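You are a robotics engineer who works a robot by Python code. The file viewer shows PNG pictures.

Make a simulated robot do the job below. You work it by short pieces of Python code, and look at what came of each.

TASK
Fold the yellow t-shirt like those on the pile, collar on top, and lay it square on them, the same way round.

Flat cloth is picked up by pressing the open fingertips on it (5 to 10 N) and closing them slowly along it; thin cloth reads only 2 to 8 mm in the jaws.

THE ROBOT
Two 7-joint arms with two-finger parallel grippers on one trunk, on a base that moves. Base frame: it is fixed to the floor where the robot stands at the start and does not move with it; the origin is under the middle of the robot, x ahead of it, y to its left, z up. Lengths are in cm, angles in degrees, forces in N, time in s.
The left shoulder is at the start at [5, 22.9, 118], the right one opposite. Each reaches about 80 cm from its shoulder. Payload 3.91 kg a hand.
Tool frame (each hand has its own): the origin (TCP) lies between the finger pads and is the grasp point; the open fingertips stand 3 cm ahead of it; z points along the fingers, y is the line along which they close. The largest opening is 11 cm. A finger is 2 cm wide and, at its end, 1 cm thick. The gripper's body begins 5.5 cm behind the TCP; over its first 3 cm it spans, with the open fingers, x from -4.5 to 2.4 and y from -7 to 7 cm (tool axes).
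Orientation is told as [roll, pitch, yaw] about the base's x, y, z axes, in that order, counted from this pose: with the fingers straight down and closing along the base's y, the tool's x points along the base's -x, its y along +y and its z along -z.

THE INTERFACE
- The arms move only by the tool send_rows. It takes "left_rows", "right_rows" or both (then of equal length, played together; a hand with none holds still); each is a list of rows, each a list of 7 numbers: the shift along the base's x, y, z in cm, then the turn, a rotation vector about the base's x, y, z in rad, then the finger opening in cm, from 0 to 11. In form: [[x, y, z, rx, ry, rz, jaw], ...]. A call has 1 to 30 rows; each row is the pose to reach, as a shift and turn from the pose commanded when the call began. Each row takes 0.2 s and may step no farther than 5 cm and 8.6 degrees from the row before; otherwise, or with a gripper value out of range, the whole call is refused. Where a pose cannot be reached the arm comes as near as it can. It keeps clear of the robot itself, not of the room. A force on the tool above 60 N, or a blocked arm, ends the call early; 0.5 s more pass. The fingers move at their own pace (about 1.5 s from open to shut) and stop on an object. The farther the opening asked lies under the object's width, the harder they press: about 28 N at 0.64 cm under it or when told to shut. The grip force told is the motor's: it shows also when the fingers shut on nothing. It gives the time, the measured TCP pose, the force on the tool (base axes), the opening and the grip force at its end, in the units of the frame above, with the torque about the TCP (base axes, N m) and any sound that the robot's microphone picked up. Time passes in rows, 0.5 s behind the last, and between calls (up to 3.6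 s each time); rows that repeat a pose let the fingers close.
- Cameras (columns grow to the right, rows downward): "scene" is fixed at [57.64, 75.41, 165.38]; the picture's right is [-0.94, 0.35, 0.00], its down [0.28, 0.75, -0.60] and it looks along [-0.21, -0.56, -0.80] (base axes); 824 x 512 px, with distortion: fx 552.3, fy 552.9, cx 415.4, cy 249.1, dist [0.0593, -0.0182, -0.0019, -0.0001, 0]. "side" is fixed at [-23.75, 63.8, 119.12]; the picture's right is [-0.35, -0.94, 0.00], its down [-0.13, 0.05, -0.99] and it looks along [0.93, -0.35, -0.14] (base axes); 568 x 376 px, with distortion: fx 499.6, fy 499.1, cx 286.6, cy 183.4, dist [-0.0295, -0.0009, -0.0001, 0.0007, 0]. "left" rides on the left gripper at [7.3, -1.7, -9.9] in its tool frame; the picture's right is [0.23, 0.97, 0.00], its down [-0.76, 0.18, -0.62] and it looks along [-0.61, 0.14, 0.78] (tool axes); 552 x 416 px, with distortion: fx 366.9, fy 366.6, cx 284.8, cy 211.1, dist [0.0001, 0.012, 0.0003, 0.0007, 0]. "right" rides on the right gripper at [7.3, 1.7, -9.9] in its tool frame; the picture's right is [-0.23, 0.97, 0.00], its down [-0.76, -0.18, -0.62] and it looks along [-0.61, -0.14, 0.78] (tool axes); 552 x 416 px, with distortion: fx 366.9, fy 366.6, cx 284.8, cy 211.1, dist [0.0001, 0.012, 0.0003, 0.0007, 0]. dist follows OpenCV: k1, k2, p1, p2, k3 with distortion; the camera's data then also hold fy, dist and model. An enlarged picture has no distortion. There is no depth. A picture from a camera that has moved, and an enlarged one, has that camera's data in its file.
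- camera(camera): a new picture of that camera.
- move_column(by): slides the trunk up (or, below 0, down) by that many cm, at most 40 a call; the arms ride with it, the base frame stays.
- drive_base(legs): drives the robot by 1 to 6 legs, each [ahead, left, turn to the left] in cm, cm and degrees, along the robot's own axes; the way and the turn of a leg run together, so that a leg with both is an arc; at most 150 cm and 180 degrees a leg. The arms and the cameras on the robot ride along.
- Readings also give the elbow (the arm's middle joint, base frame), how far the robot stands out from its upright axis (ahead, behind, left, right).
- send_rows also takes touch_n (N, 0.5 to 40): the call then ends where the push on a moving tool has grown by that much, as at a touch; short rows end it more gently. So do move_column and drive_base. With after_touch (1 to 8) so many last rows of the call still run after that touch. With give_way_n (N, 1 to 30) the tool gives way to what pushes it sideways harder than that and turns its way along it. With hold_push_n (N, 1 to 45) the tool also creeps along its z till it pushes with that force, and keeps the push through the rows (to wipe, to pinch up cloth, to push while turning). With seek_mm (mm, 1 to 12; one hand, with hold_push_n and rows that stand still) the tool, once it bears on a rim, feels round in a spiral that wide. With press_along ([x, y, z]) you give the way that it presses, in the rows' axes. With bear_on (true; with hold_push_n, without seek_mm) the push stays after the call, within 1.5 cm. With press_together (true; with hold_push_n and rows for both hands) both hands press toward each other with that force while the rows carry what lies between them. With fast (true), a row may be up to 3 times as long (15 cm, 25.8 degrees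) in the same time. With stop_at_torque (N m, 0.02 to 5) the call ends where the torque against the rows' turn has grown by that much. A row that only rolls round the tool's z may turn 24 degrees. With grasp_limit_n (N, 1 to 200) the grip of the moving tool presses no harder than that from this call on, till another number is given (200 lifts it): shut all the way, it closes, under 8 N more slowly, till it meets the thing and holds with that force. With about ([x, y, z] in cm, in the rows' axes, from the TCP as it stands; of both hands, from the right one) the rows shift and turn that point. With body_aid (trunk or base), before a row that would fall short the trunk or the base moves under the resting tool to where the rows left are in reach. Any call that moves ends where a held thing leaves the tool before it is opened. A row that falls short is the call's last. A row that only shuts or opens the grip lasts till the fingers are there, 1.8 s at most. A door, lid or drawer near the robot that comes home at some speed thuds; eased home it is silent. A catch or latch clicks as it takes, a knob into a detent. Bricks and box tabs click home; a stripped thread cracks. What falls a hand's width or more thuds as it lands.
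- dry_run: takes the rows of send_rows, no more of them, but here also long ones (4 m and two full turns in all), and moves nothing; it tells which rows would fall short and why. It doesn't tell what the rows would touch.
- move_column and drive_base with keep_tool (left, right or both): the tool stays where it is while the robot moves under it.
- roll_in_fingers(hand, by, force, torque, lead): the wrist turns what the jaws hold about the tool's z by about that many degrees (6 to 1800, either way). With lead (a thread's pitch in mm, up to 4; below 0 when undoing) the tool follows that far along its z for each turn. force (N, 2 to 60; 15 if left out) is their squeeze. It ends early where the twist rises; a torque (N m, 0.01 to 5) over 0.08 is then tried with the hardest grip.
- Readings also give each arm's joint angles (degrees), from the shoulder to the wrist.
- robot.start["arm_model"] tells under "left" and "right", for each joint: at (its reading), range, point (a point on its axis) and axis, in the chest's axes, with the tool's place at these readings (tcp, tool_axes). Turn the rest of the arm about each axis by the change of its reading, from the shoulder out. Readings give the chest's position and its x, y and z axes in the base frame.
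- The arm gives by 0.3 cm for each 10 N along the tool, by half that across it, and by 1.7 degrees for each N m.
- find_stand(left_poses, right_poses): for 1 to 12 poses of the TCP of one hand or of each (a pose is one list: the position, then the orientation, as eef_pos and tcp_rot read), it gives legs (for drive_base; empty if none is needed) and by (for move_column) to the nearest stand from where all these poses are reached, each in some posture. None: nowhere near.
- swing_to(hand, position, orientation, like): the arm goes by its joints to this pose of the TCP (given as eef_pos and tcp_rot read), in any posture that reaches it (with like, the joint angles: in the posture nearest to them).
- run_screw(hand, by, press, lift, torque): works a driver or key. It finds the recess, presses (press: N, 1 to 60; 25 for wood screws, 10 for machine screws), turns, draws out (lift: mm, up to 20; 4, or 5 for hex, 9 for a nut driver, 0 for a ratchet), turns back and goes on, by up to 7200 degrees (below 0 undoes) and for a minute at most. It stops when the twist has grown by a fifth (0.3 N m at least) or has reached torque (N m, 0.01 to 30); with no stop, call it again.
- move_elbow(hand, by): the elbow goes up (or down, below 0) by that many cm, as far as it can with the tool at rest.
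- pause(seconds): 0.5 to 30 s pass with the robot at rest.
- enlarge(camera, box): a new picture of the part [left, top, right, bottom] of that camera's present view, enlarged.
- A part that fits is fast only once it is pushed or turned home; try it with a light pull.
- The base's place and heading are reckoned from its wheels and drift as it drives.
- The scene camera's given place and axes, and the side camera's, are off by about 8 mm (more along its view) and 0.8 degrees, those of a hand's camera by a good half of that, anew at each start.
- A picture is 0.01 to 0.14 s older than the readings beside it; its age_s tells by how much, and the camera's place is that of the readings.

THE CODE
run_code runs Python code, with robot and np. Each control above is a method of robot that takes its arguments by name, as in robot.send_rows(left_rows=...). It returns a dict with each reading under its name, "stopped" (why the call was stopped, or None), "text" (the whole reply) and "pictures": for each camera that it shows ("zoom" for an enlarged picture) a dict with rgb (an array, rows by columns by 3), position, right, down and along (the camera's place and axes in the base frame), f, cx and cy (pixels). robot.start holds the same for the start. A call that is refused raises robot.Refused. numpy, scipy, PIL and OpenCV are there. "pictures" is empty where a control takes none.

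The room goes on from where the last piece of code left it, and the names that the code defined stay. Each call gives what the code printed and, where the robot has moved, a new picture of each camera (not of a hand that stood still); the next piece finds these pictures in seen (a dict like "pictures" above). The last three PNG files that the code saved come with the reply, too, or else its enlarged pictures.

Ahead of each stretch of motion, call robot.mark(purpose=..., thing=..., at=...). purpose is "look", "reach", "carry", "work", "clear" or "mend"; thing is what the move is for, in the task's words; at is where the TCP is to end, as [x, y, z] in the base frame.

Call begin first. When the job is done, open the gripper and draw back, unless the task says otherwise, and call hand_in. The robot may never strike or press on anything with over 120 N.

Request:
begin()

```text
The code runs in /workdir/runs/start0.
time: 0.0
left_eef_pos: [27.97, 31.05, 115.43]
left_tcp_rot: [0.0, 0.0, 0.0]
left_ft_force: [0.9, -1.2, -0.9]
left_moment: [-0.02, -0.01, -0.03]
left_opening: 11.0
left_grasp_force: 0.0
left_joint angles: [-0.5, 109.4, 29.8, 130.3, -56.1, 97.9, -132.0]
left_elbow: [6.72, 51.86, 129.43]
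right_eef_pos: [28.55, 3.86, 115.33]
right_tcp_rot: [-0.1, 0.0, -0.1]
right_ft_force: [0.1, -0.4, 0.0]
right_moment: [-0.02, 0.01, -0.02]
right_opening: 10.98
right_grasp_force: 0.1
right_joint angles: [116.4, 9.2, -82.2, 107.7, -61.5, 92.8, -78.9]
right_elbow: [32.74, -25.91, 131.92]
trunk travel left (down, up): [-40.0, 10.3]
robot x, y, heading: [0.02, 0.1, -0.1]
stands out: [39.1, 29.5, 59.0, 31.4]
chest position: [0.09, 0.09, 117.95]
chest axes: [[1.0, 0.0, 0.0], [0.0, 1.0, 0.0], [0.0, 0.0, 1.0]]
at 0 s; pictures: scene, right, left, side
```

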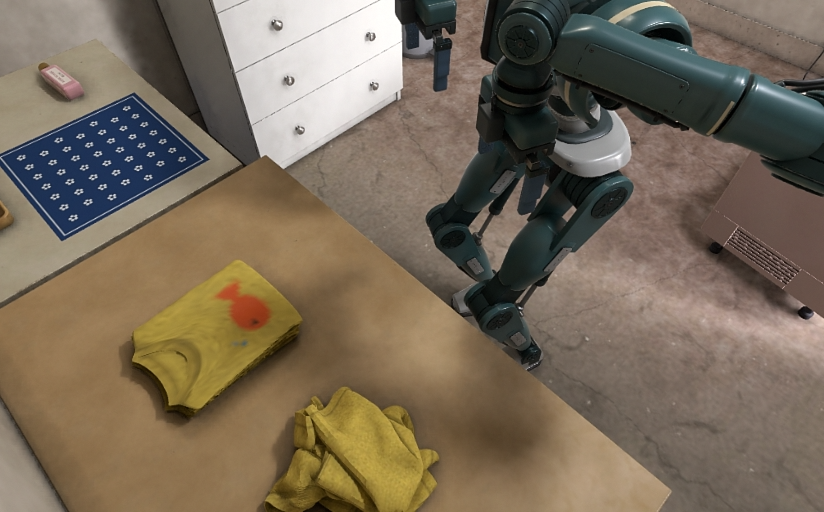

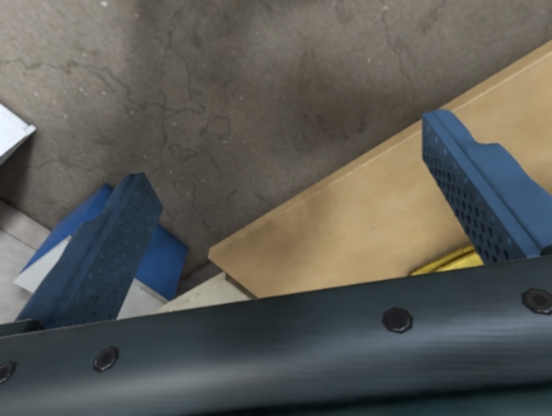

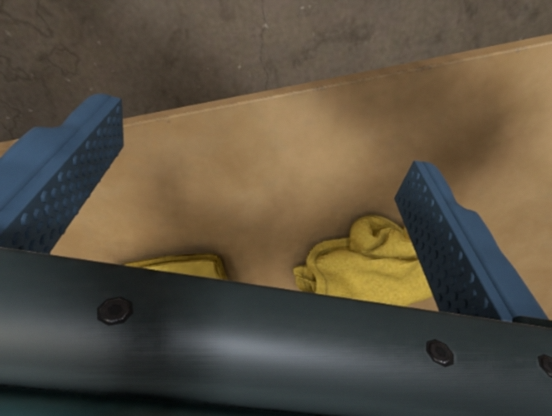

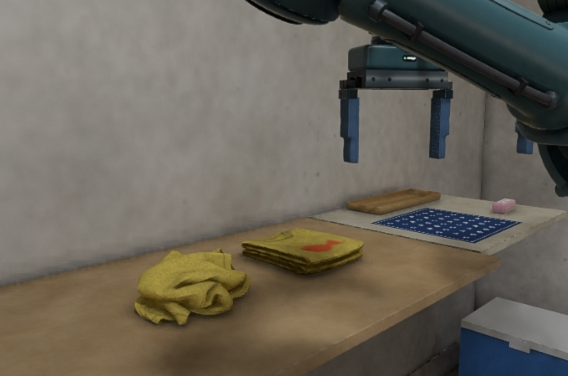

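```python
import numpy as np, cv2
from PIL import Image
S=robot.start
print(S.keys())
for k,v in S['pictures'].items():
    print(k,{a:(b if a!='rgb' else b.shape) for a,b in v.items()})
print(S['arm_model'])
z1=robot.enlarge(camera='scene',box=[110,240,330,430])
z2=robot.enlarge(camera='scene',box=[240,365,460,512])
z3=robot.enlarge(camera='side',box=[120,210,380,340])
print(z1['text'])
```

```text
dict_keys(['stopped', 'text', 'time', 'left_eef_pos', 'left_tcp_rot', 'left_ft_force', 'left_moment', 'left_opening', 'left_grasp_force', 'left_joint angles', 'left_elbow', 'right_eef_pos', 'right_tcp_rot', 'right_ft_force', 'right_moment', 'right_opening', 'right_grasp_force', 'right_joint angles', 'right_elbow', 'trunk travel left (down, up)', 'robot x, y, heading', 'stands out', 'chest position', 'chest axes', 'pictures', 'arm_model'])
scene {'position': array([ 57.64,  75.41, 165.38]), 'right': array([-0.9365,  0.3507,  0.    ]), 'down': array([ 0.2804,  0.7489, -0.6004]), 'along': array([-0.2106, -0.5623, -0.7997]), 'f': 552.3, 'cx': 415.4, 'cy': 249.1, 'fy': 552.9, 'dist': array([ 0.0593, -0.0182, -0.0019, -0.0001,  0.    ]), 'model': 'radial', 'age_s': 0.076, 'rgb': (512, 824, 3)}
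right {'position': array([ 21.17,   5.45, 125.29]), 'right': array([2.297e-01, 9.733e-01, 1.000e-04]), 'down': array([ 0.7621, -0.1799,  0.622 ]), 'along': array([ 0.6054, -0.1428, -0.7831]), 'f': 366.9, 'cx': 284.8, 'cy': 211.1, 'fy': 366.6, 'dist': array([0.0001, 0.012 , 0.0003, 0.0007, 0.    ]), 'model': 'radial', 'age_s': 0.091, 'rgb': (416, 552, 3)}
left {'position': array([ 20.44,  29.32, 125.36]), 'right': array([-0.2279,  0.9737,  0.0013]), 'down': array([0.7622, 0.1776, 0.6225]), 'along': array([ 0.6059,  0.1428, -0.7827]), 'f': 366.9, 'cx': 284.8, 'cy': 211.1, 'fy': 366.6, 'dist': array([0.0001, 0.012 , 0.0003, 0.0007, 0.    ]), 'model': 'radial', 'age_s': 0.079, 'rgb': (416, 552, 3)}
side {'position': array([-23.75,  63.8 , 119.12]), 'right': array([-0.3497, -0.9369,  0.    ]), 'down': array([-0.1326,  0.0495, -0.9899]), 'along': array([ 0.9274, -0.3462, -0.1415]), 'f': 499.6, 'cx': 286.6, 'cy': 183.4, 'fy': 499.1, 'dist': array([-0.0295, -0.0009, -0.0001,  0.0007,  0.    ]), 'model': 'radial', 'age_s': 0.092, 'rgb': (376, 568, 3)}
{'left': {'at': [-0.46, 109.4, 29.81, 130.25, -56.13, 97.92, -132.03], 'range': [[-66.0, 170.0], [-23.0, 147.0], [-147.0, 147.0], [2.0, 144.0], [-164.0, 164.0], [-115.0, 115.0], [-172.0, 172.0]], 'point': [[5.0, 16.46, 0.0], [5.0, 22.9, 0.0], [5.02, 31.67, 3.09], [6.82, 51.81, 11.22], [14.32, 45.98, 13.65], [27.85, 30.97, 16.46], [27.86, 30.97, 10.96]], 'axis': [[0.0, -1.0, 0.0], [1.0, 0.0, -0.0079], [-0.0026, -0.9432, -0.3321], [0.4906, 0.2882, -0.8224], [-0.6633, 0.7355, -0.138], [0.7426, 0.6697, -0.0001], [0.0, 0.0001, 1.0]], 'slides': [False, False, False, False, False, False, False], 'tcp': [27.86, 30.97, -2.54], 'tool_axes': [[-1.0, -0.0003, 0.0], [-0.0003, 1.0, -0.0001], [0.0, -0.0001, -1.0]]}, 'right': {'at': [116.41, 9.19,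 -82.23, 107.72, -61.49, 92.77, -78.91], 'range': [[-66.0, 170.0], [-23.0, 147.0], [-147.0, 147.0], [2.0, 144.0], [-164.0, 164.0], [-115.0, 115.0], [-172.0, 172.0]], 'point': [[5.0, -16.46, 0.0], [5.0, -22.9, 0.0], [13.22, -24.38, 4.08], [32.57, -25.89, 14.0], [32.47, -16.19, 15.42], [28.56, 3.81, 16.41], [28.56, 3.81, 10.91]], 'axis': [[0.0, -1.0, 0.0], [0.4448, 0.0, -0.8956], [0.8841, -0.1597, 0.4391], [-0.4601, -0.1334, 0.8778], [-0.1914, 0.9803, 0.0486], [-0.9815, -0.1917, 0.0002], [-0.0002, 0.0003, -1.0]], 'slides': [False, False, False, False, False, False, False], 'tcp': [28.56, 3.81, -2.59], 'tool_axes': [[-1.0, 0.0007, 0.0002], [0.0007, 1.0, 0.0003], [-0.0002, 0.0003, -1.0]]}}
2.71 times; it has an f, cx and cy of its own
at 0 s; pictures: 002_zoom.png, 003_zoom.png, 004_zoom.png
```

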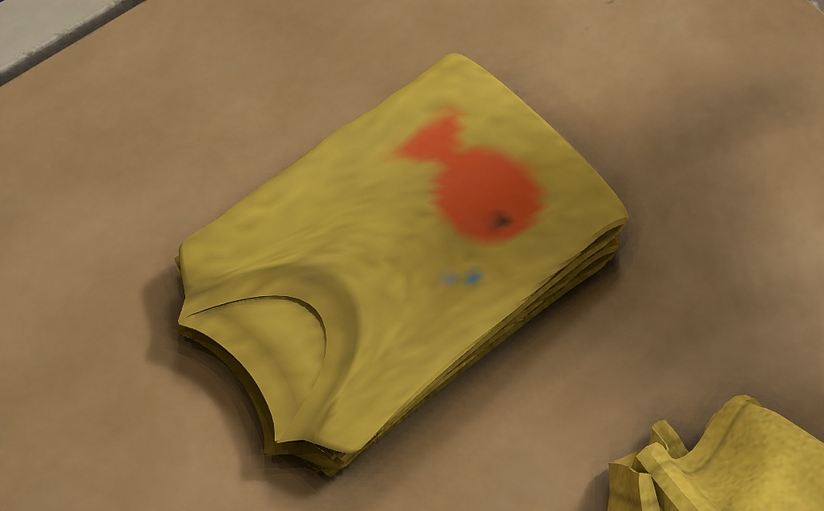

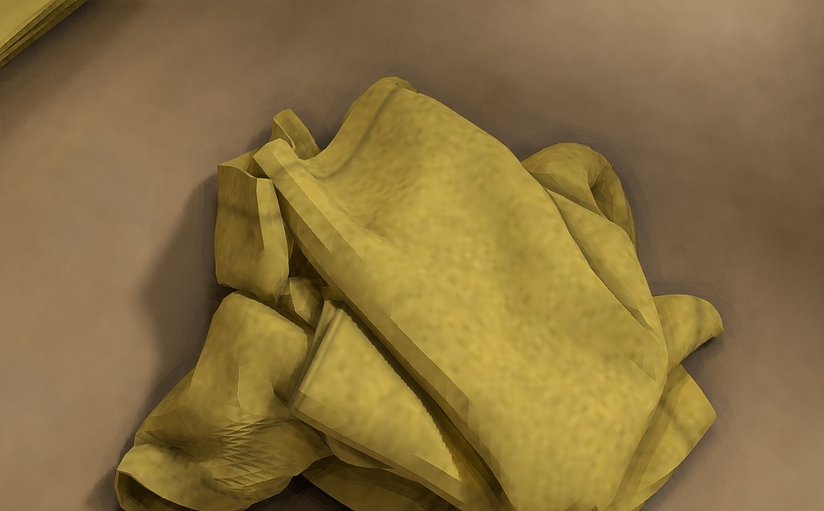

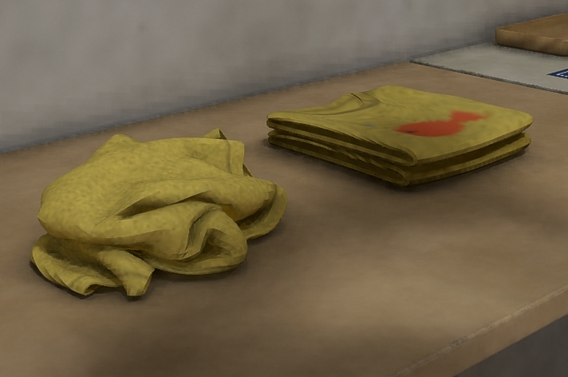

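```python
def ray(c,u,v):
    fx=c['f'];fy=c.get('fy',fx)
    K=np.array([[fx,0,c['cx']],[0,fy,c['cy']],[0,0,1.]])
    d=c.get('dist',None)
    if d is None: d=np.zeros(5)
    p=cv2.undistortPoints(np.array([[[u,v]]],float),K,np.array(d,float))[0,0]
    r=p[0]*np.array(c['right'])+p[1]*np.array(c['down'])+np.array(c['along'])
    return np.array(c['position'],float),r/np.linalg.norm(r)
def onz(c,u,v,z):
    o,r=ray(c,u,v); return o+r*(z-o[2])/r[2]
def tri(*obs):
    A=np.zeros((3,3));b=np.zeros(3);rs=[]
    for c,u,v in obs:
        o,r=ray(c,u,v);M=np.eye(3)-np.outer(r,r);A+=M;b+=M@o;rs.append((o,M))
    p=np.linalg.solve(A,b)
    return p.round(2),[round(float(np.linalg.norm(M@(p-o))),2) for o,M in rs]
def proj(c,P):
    P=np.atleast_2d(np.array(P,float))-np.array(c['position'])
    R=np.array([c['right'],c['down'],c['along']])
    q=P@R.T
    x=q[:,0]/q[:,2];y=q[:,1]/q[:,2]
    d=c.get('dist',None)
    if d is not None:
        k1,k2,p1,p2,k3=d;r2=x*x+y*y;s=1+k1*r2+k2*r2**2+k3*r2**3
        x,y=x*s+2*p1*x*y+p2*(r2+2*x*x),y*s+p1*(r2+2*y*y)+2*p2*x*y
    return np.stack([x*c['f']+c['cx'],y*c.get('fy',c['f'])+c['cy']],1)
P0=S['pictures']
Z1=z1['pictures']['zoom'];Z2=z2['pictures']['zoom'];Z3=z3['pictures']['zoom']
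print({a:b for a,b in Z1.items() if a!='rgb'})
print('corner',tri((P0['scene'],265,155.5),(P0['side'],500,258),(P0['right'],210,248)))
print('pile near-left',tri((Z1,627,216),(Z3,414,158)))
print('pile near-right',tri((Z1,455,54),(Z3,531,116)))
print('pile far-left',tri((Z1,353,452),(Z3,267,118)))
print('fish eye',tri((Z1,502,220),(Z3,412,131)))
print('cloth corners',tri((P0['scene'],62,239),(P0['side'],372,223)),tri((P0['scene'],208,160),(P0['side'],476,243)))
for n,(x,y) in dict(a=(265,156),b=(671,491),c=(0,308),d=(0,398),e=(66,511),f=(655,511)).items():
    print(n,[onz(P0['scene'],x,y,z).round(1) for z in (74,76,78)])
```

```text
{'position': array([ 57.64,  75.41, 165.38]), 'right': array([-0.9365,  0.3507,  0.    ]), 'down': array([ 0.2804,  0.7489, -0.6004]), 'along': array([-0.2106, -0.5623, -0.7997]), 'f': 1495.2, 'cx': 933.5, 'cy': 24.4, 'age_s': 0.076}
corner (array([ 56.31, -13.9 ,  87.02]), [1.31, 1.55, 1.05])
pile near-left (array([58.97, 29.05, 91.23]), [0.73, 0.73])
pile near-right (array([66.06, 14.06, 91.52]), [1.05, 1.05])
pile far-left (array([75.36, 37.63, 91.44]), [0.83, 0.83])
fish eye (array([65.61, 26.67, 91.48]), [0.99, 0.99])
cloth corners (array([94.  , -4.09, 88.18]), [1.29, 1.29]) (array([ 67.5 , -16.41,  87.71]), [1.57, 1.57])
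a [array([ 57.1, -26.8,  74. ]), array([ 57.1, -24.6,  76. ]), array([ 57.1, -22.3,  78. ])]
b [array([13.1, 68.4, 74. ]), array([14.1, 68.6, 76. ]), array([15.1, 68.7, 78. ])]
c [array([111.1,  -3.1,  74. ]), array([109.9,  -1.3,  76. ]), array([108.8,   0.4,  78. ])]
d [array([109.9,  16.1,  74. ]), array([108.8,  17.4,  76. ]), array([107.6,  18.7,  78. ])]
e [array([99.7, 38.8, 74. ]), array([98.8, 39.6, 76. ]), array([97.9, 40.4, 78. ])]
f [array([17.1, 70. , 74. ]), array([18. , 70.1, 76. ]), array([18.9, 70.2, 78. ])]
at 0 s; pictures: none, as the robot has not moved
```

```python
ZT=87.2
for n,(x,y) in dict(a=(265,156),b=(671,491),c=(0,308),d=(0,398),e=(66,511),f=(655,511)).items():
    print(n,onz(P0['scene'],x,y,ZT).round(1))
print('side: back edge',[onz(P0['side'],x,y,ZT).round(1) for x,y in [(0,286),(150,253),(310,217),(500,258),(290,365),(0,375),(150,375)]])
def top(c,z,x0=10,x1=115,y0=-25,y1=110,s=7,grid=True):
    # picture: up = +x, left=+y
    H=int((x1-x0)*s);W=int((y1-y0)*s)
    xs=x1-(np.arange(H)+.5)/s;ys=y1-(np.arange(W)+.5)/s
    X,Y=np.meshgrid(xs,ys,indexing='ij')
    P=np.stack([X.ravel(),Y.ravel(),np.full(X.size,z)],1)
    uv=proj(c,P).astype(np.float32).reshape(H,W,2)
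    dep=((P-c['position'])@c['along']).reshape(H,W)
    uv[dep<1]=-10
    im=cv2.remap(c['rgb'],uv[...,0],uv[...,1],cv2.INTER_CUBIC)
    if grid:
        for x in range(int(np.ceil(x0/10))*10,int(x1),10):
            r=int((x1-x)*s);cv2.line(im,(0,r),(W,r),(255,255,255),1);cv2.putText(im,str(x),(2,r-2),0,.4,(255,255,255),1)
        for y in range(int(np.ceil(y0/10))*10,int(y1),10):
            r=int((y1-y)*s);cv2.line(im,(r,0),(r,H),(255,255,255),1);cv2.putText(im,str(y),(r+2,12),0,.4,(255,255,255),1)
    return im
Image.fromarray(top(P0['scene'],ZT)).save('t1.png')
Image.fromarray(top(P0['side'],ZT)).save('t2.png')
Image.fromarray(top(P0['left'],ZT)).save('t3.png')
```

```text
a [ 57.2 -12.   87.2]
b [19.6 69.4 87.2]
c [103.4   8.3  87.2]
d [102.4  24.6  87.2]
e [93.6 44.1 87.2]
f [23.  70.8 87.2]
side: back edge [array([77.6, 82.9, 87.2]), array([90.8, 54.4, 87.2]), array([114.6,   4.5,  87.2]), array([ 59.5, -17.7,  87.2]), array([31.9, 42.6, 87.2]), array([41.6, 77.1, 87.2]), array([35.5, 59.6, 87.2])]
at 0 s; pictures: t1.png, t2.png, t3.png
```

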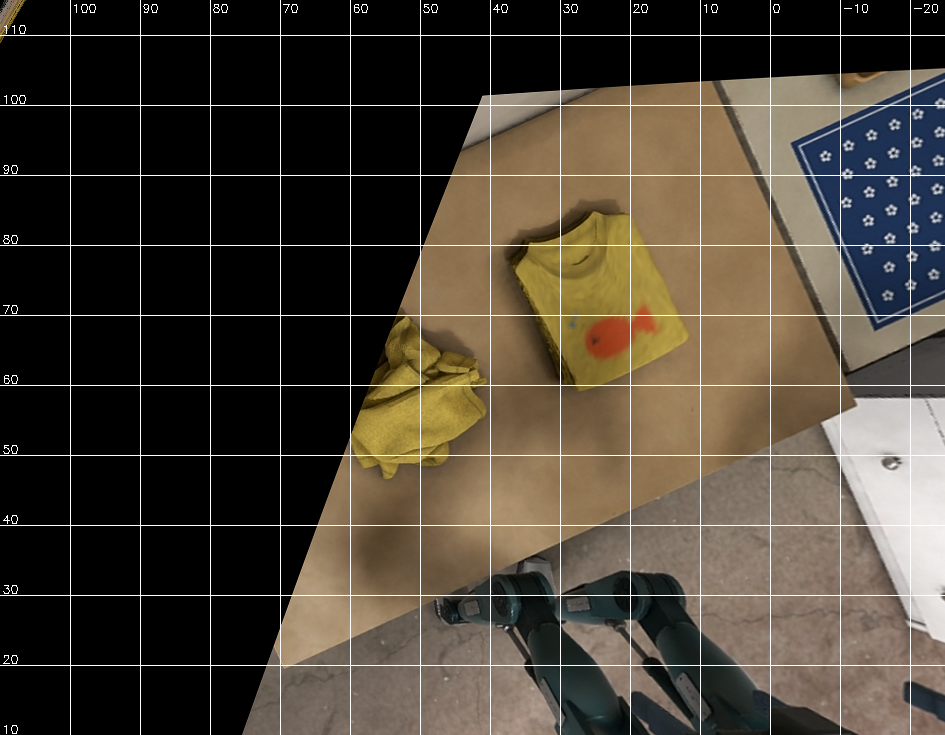

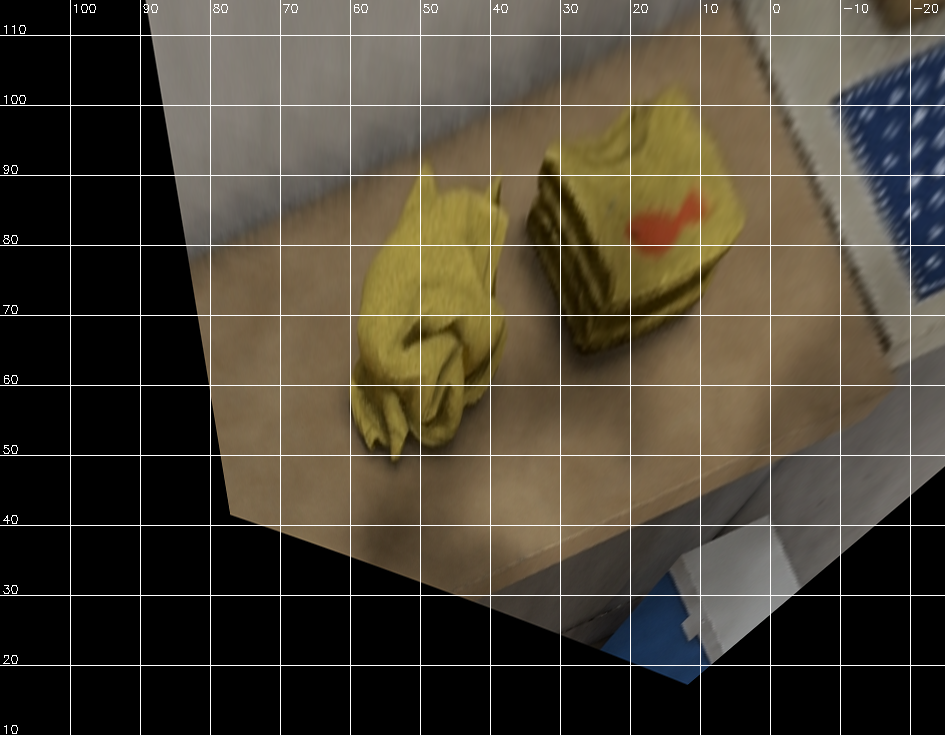

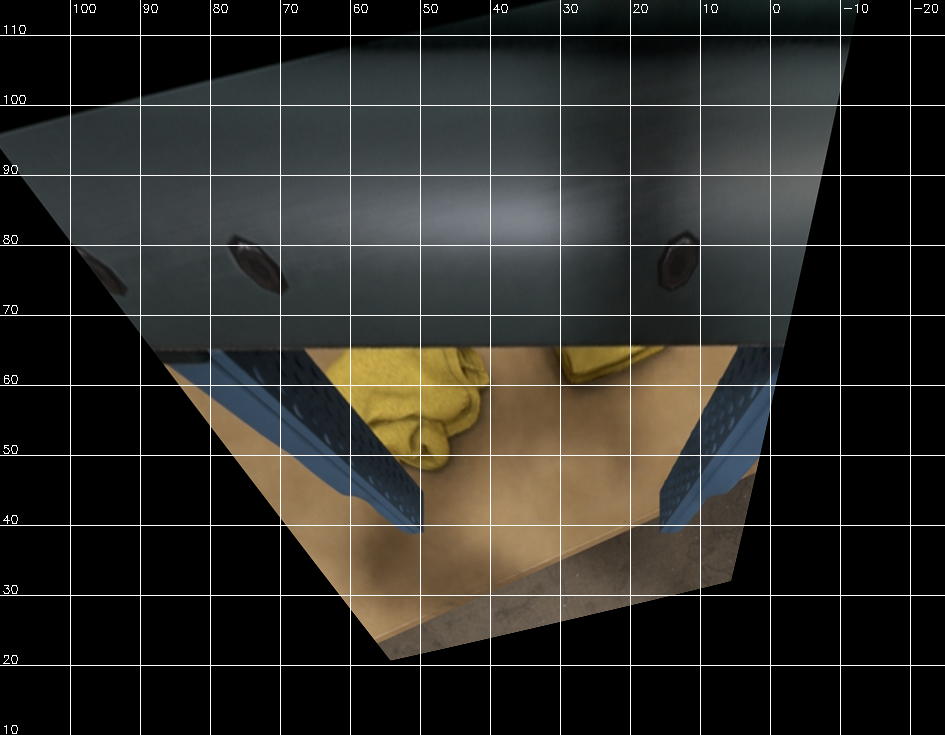

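```python
a=robot.enlarge(camera='scene',box=[255,420,395,512])
b=robot.enlarge(camera='side',box=[128,240,258,330])
c=robot.enlarge(camera='side',box=[235,215,370,290])
A1=a['pictures']['zoom'];B1=b['pictures']['zoom'];C1=c['pictures']['zoom']
def up(im,k=2,g=0.8):
    im=(255*(im/255.)**g).astype(np.uint8)
    return cv2.resize(im,None,fx=k,fy=k,interpolation=cv2.INTER_CUBIC)
Image.fromarray(up(A1['rgb'],1.5)).save('a.png');Image.fromarray(up(B1['rgb'],2,.7)).save('b.png');Image.fromarray(up(C1['rgb'],2,.7)).save('c.png')
for x,y in [(716,247),(806,312),(700,228),(760,128)]: print(onz(P0['scene'],x,y,2).round(0))
print(onz(P0['scene'],535,360,2).round(0),onz(P0['scene'],458,300,2).round(0))
```

```text
[-88.  -2.   2.]
[-98.  31.   2.]
[-89. -11.   2.]
[-147.  -48.    2.]
[-6. 16.  2.] [  9. -14.   2.]
at 0 s; pictures: a.png, b.png, c.png
```

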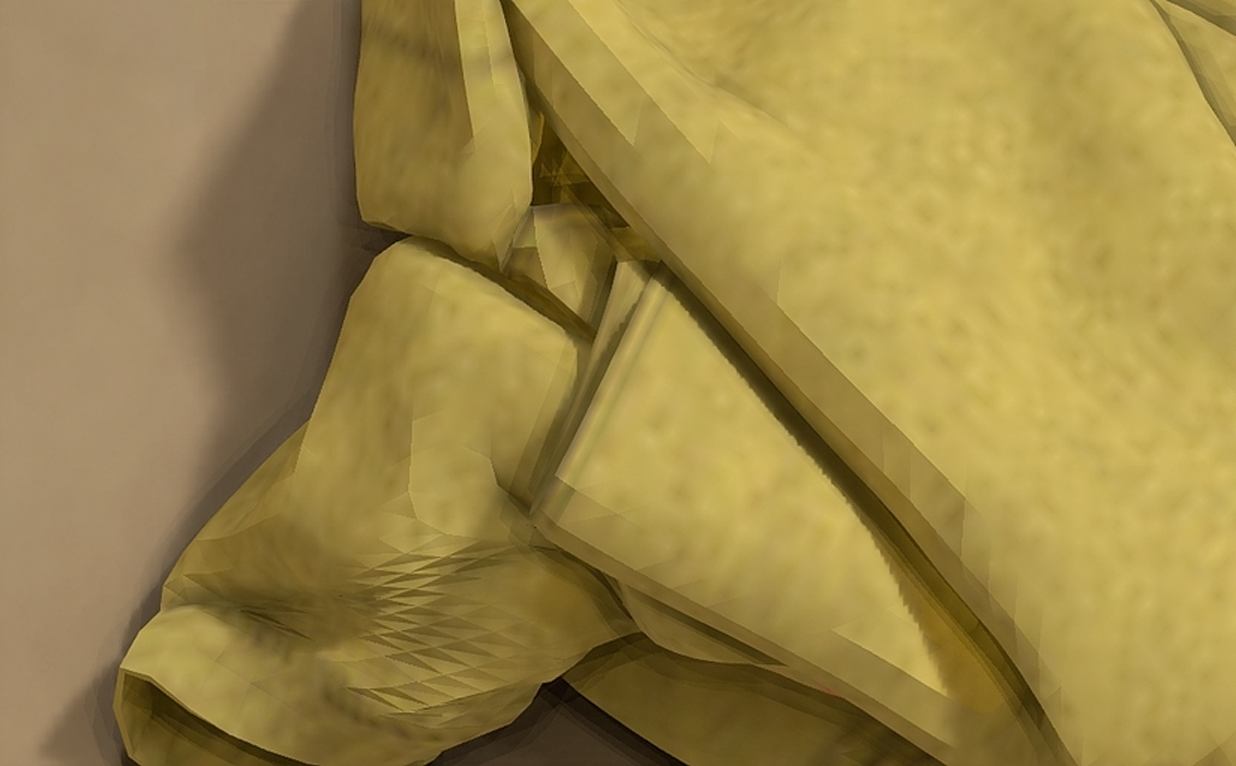

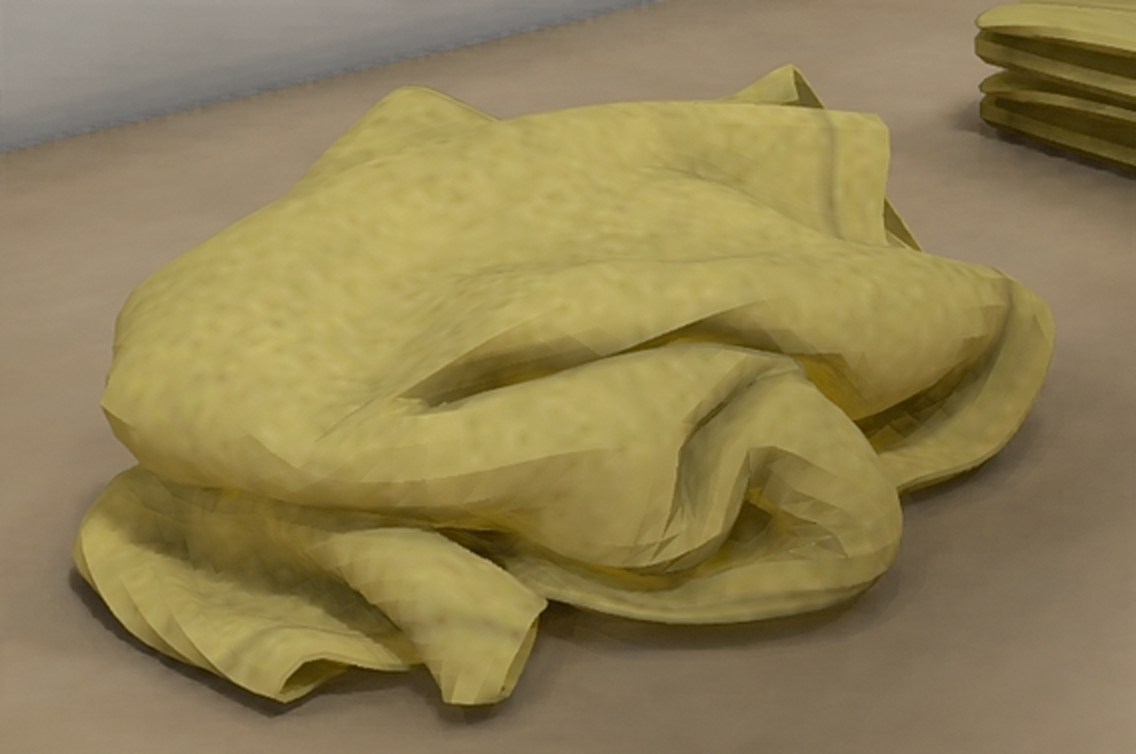

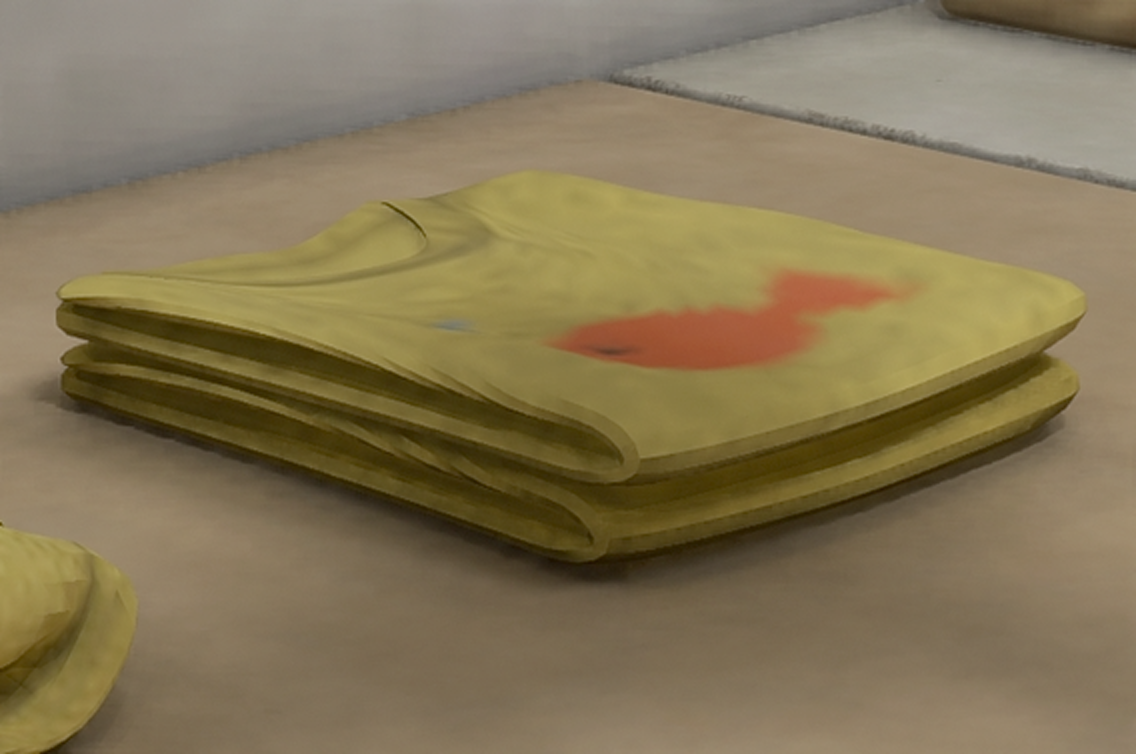

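```python
TH=np.radians(24.8)
O=np.array([57.2,-12.0,0]);U=np.array([np.cos(TH),np.sin(TH),0]);V=np.array([-np.sin(TH),np.cos(TH),0]);Zv=np.array([0,0,1.])
RT=np.stack([U,V,Zv],1)
def W(u,v=None,z=None):
    if v is None: u,v,z=u
    return O+u*U+v*V+z*Zv
def T(p): return (np.array(p,float)-O)@RT
tgt=W(-24,60,0);d=tgt[:2]-np.array([0.02,0.1]);th=np.radians(24.9)
c_,s_=np.cos(th/2),np.sin(th/2)
leg=np.array([[c_,s_],[-s_,c_]])@d/(np.sin(th/2)/(th/2))
print(tgt,leg)
robot.mark(purpose='reach',thing='yellow t-shirt',at=W(4.5,63.8,115.3).round(1).tolist())
r=robot.drive_base(legs=[[float(leg[0]),float(leg[1]),24.9]])
print(r['text'])
```

```text
[10.24621557 32.39979873  0.        ] [17.08329413 29.56774048]
time: 3.5
left_eef_pos: [22.31, 72.11, 115.38]
left_tcp_rot: [0.0, 0.1, 24.9]
left_ft_force: [0.9, 0.6, -0.2]
left_moment: [-0.01, -0.02, -0.01]
left_opening: 11.0
left_grasp_force: 0.1
left_joint angles: [-0.5, 109.4, 29.8, 130.3, -56.1, 97.9, -132.0]
left_elbow: [-5.52, 81.79, 129.06]
right_eef_pos: [34.33, 47.56, 115.33]
right_tcp_rot: [0.0, 0.1, 25.0]
right_ft_force: [-0.8, 0.4, -0.1]
right_moment: [-0.05, 0.02, 0.02]
right_opening: 10.98
right_grasp_force: 0.1
right_joint angles: [116.4, 9.2, -82.2, 107.7, -61.5, 92.8, -78.9]
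right_elbow: [50.22, 22.32, 132.06]
trunk travel left (down, up): [-40.0, 10.3]
robot x, y, heading: [9.94, 32.56, 24.8]
stands out: [39.2, 29.5, 59.0, 31.4]
chest position: [10.06, 32.23, 118.06]
chest axes: [[0.9069, 0.4215, -0.0001], [-0.4215, 0.9069, -0.0002], [0.0, 0.0003, 1.0]]
at 3 s; pictures: scene, right, left, side
```

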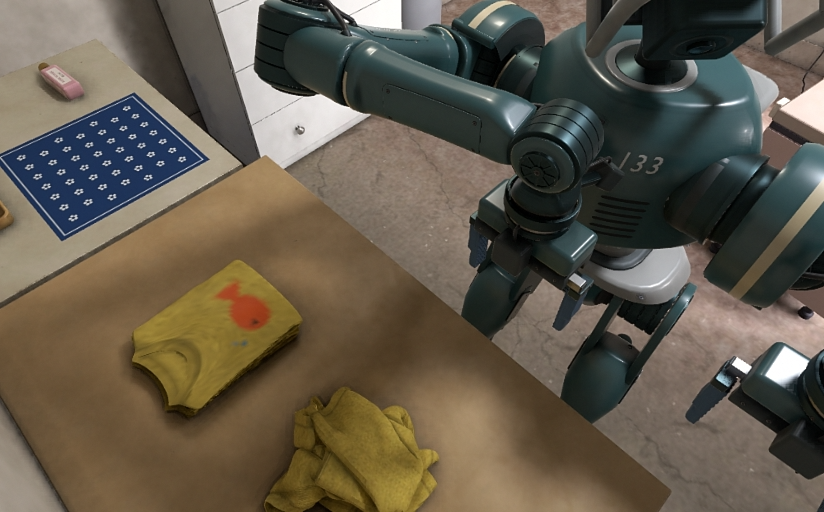

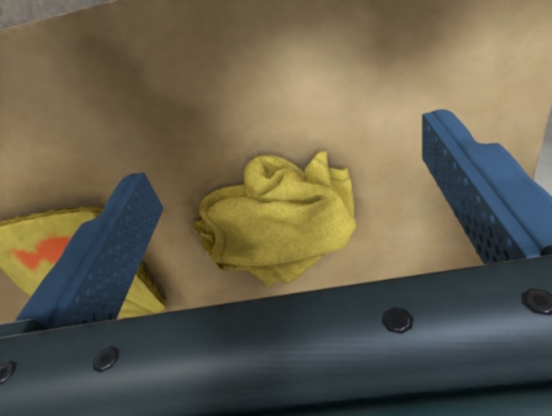

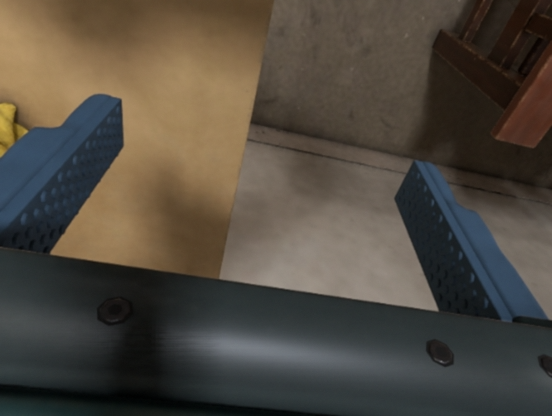

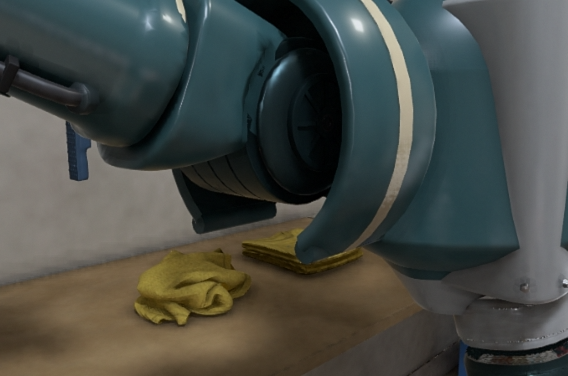

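```python
def topT(c,z,u0=-5,u1=62,v0=10,v1=95,s=12,grid=5,g=0.8):
    H=int((u1-u0)*s);Wd=int((v1-v0)*s)
    us=u1-(np.arange(H)+.5)/s;vs=v1-(np.arange(Wd)+.5)/s
    X,Y=np.meshgrid(us,vs,indexing='ij')
    P=O+np.stack([X.ravel(),Y.ravel(),np.full(X.size,z)],1)@RT.T
    uv=proj(c,P).astype(np.float32).reshape(H,Wd,2)
    dep=((P-c['position'])@c['along']).reshape(H,Wd)
    uv[dep<1]=-10
    im=cv2.remap(c['rgb'],uv[...,0],uv[...,1],cv2.INTER_CUBIC)
    im=(255*(im/255.)**g).astype(np.uint8)
    if grid:
        ov=im.copy()
        for x in range(int(np.ceil(u0/grid))*grid,int(u1)+1,grid):
            r=int((u1-x)*s);cv2.line(ov,(0,r),(Wd,r),(255,255,255),1);cv2.putText(im,str(x),(2,r-2),0,.45,(0,255,255),1);cv2.putText(ov,str(x),(2,r-2),0,.45,(0,255,255),1)
        for y in range(int(np.ceil(v0/grid))*grid,int(v1)+1,grid):
            r=int((v1-y)*s);cv2.line(ov,(r,0),(r,H),(255,255,255),1);cv2.putText(im,str(y),(r+2,12),0,.45,(0,255,255),1);cv2.putText(ov,str(y),(r+2,12),0,.45,(0,255,255),1)
        im=cv2.addWeighted(im,.7,ov,.3,0)
    return im
def save(n,im): Image.fromarray(np.ascontiguousarray(im)).save(n+'.png')
def zoom(cam,box): return robot.enlarge(camera=cam,box=[int(x) for x in box])['pictures']['zoom']
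R1=zoom('right',[180,135,380,295])
save('a',up(R1['rgb'][::-1,::-1],2))
save('b',topT(seen['right'],ZT))
im=topT(seen['left'],ZT);im2=topT(seen['scene'],ZT);save('c',np.concatenate([im,im2],0))
print(R1['rgb'].shape)
```

```text
(417, 552, 3)
at 3 s; pictures: a.png, b.png, c.png
```

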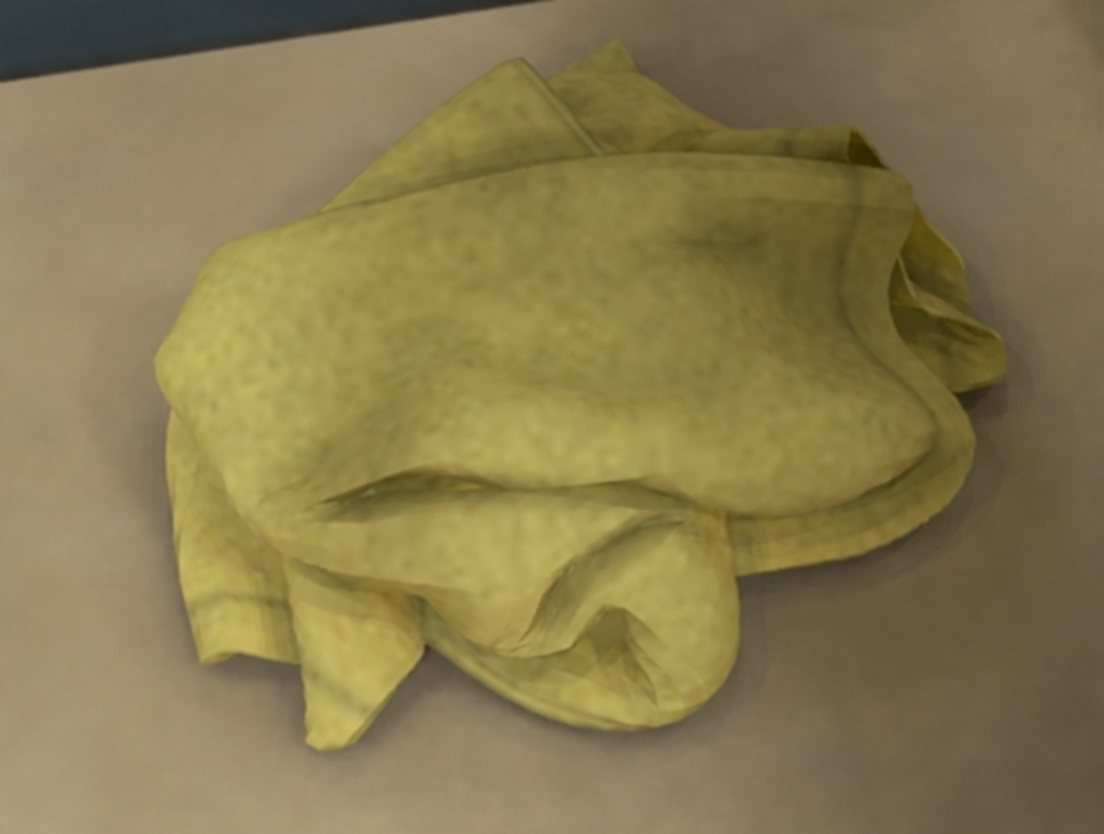

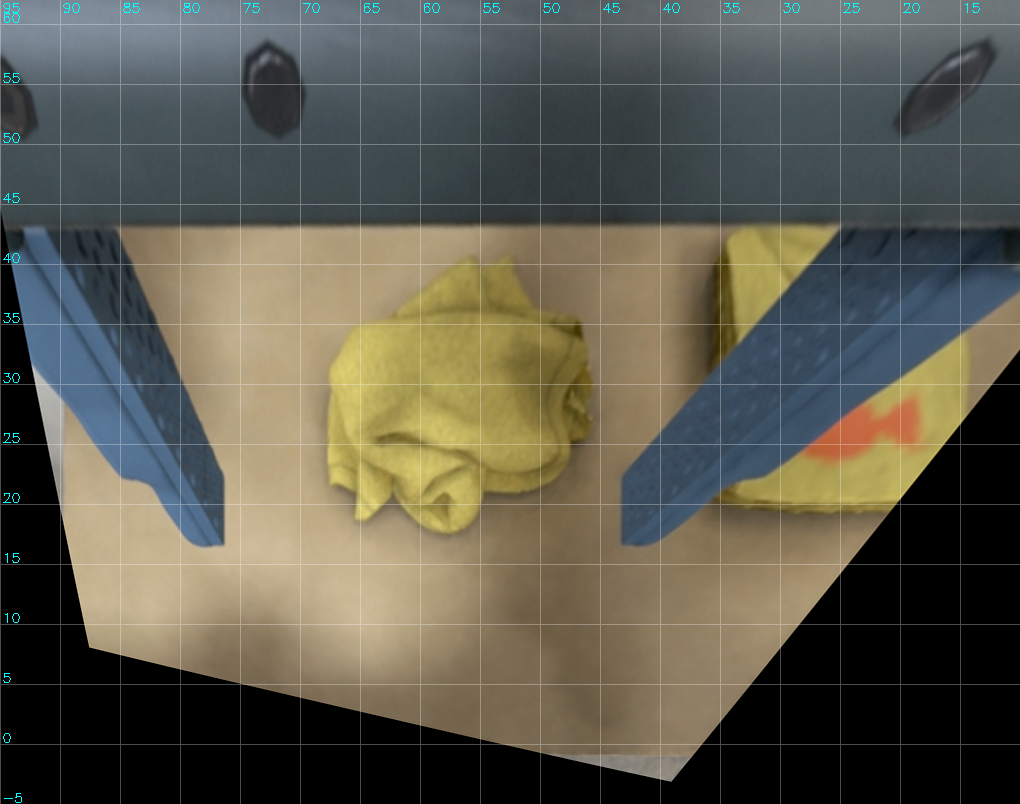

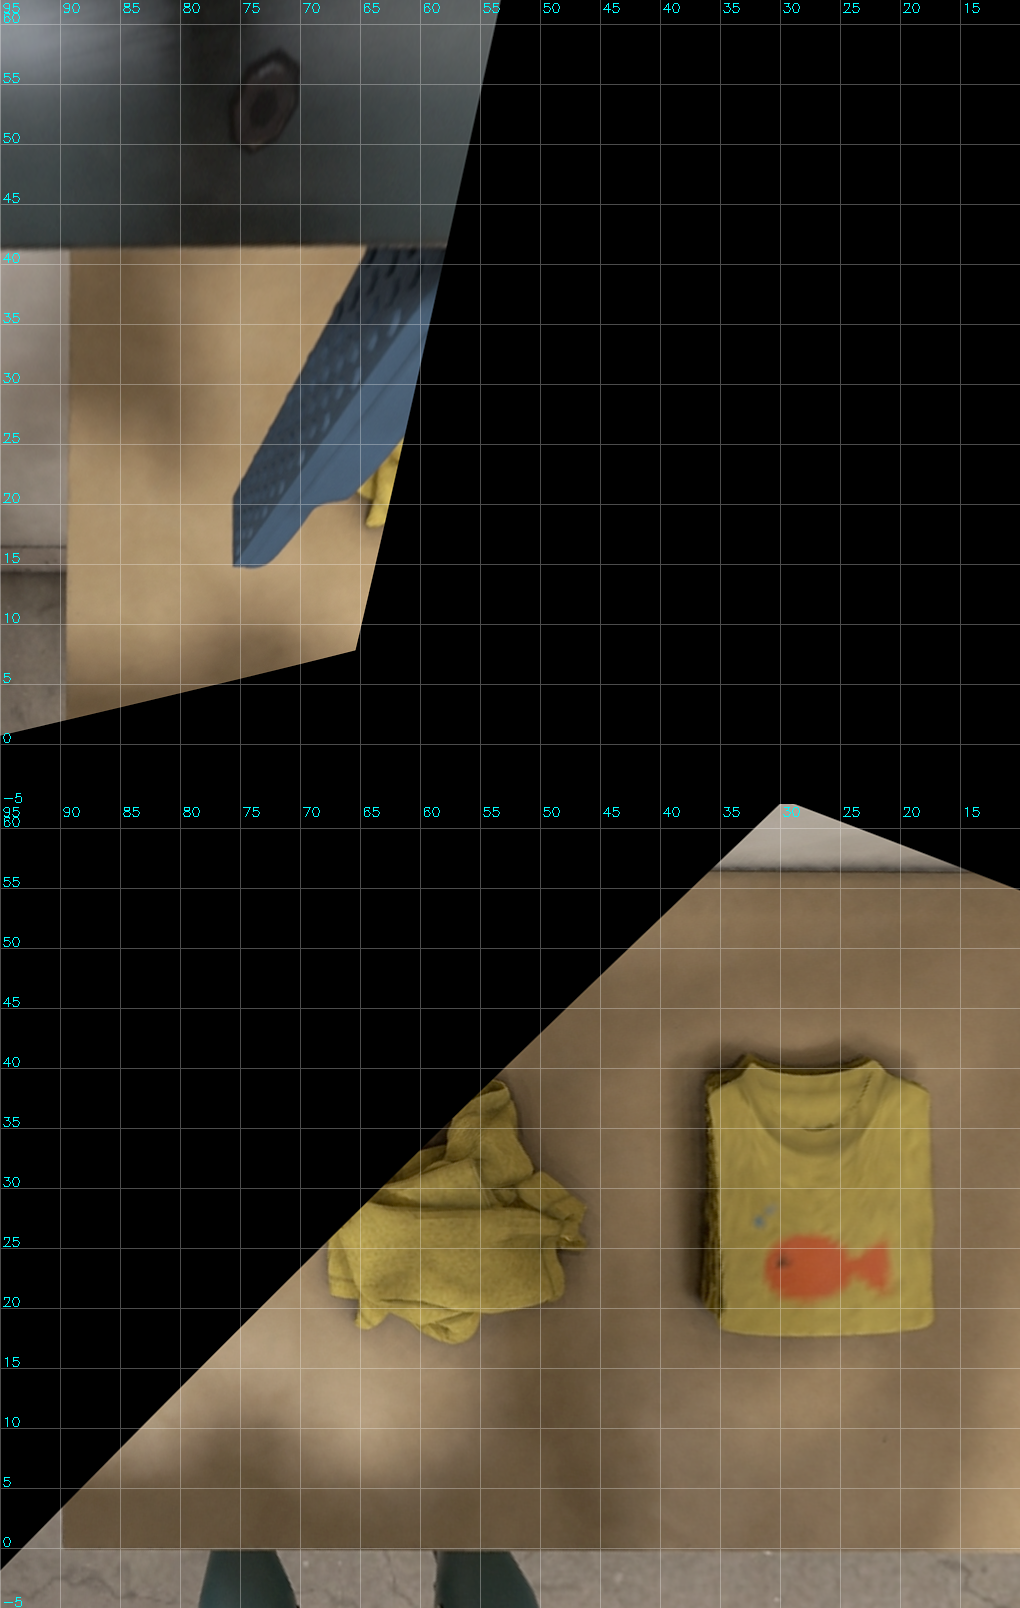

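```python
def enh(im,k=1.5):
    lab=cv2.cvtColor(np.ascontiguousarray(im),cv2.COLOR_RGB2LAB)
    lab[...,0]=cv2.createCLAHE(2.5,(4,4)).apply(lab[...,0])
    return cv2.resize(cv2.cvtColor(lab,cv2.COLOR_LAB2RGB),None,fx=k,fy=k,interpolation=cv2.INTER_CUBIC)
A2=zoom('scene',[235,430,365,512]);A3=zoom('scene',[345,425,475,512]);A4=zoom('scene',[260,378,395,465])
save('a',enh(A2['rgb']));save('b',enh(A3['rgb']));save('c',enh(A4['rgb']))
```

```text
at 3 s; pictures: a.png, b.png, c.png
```

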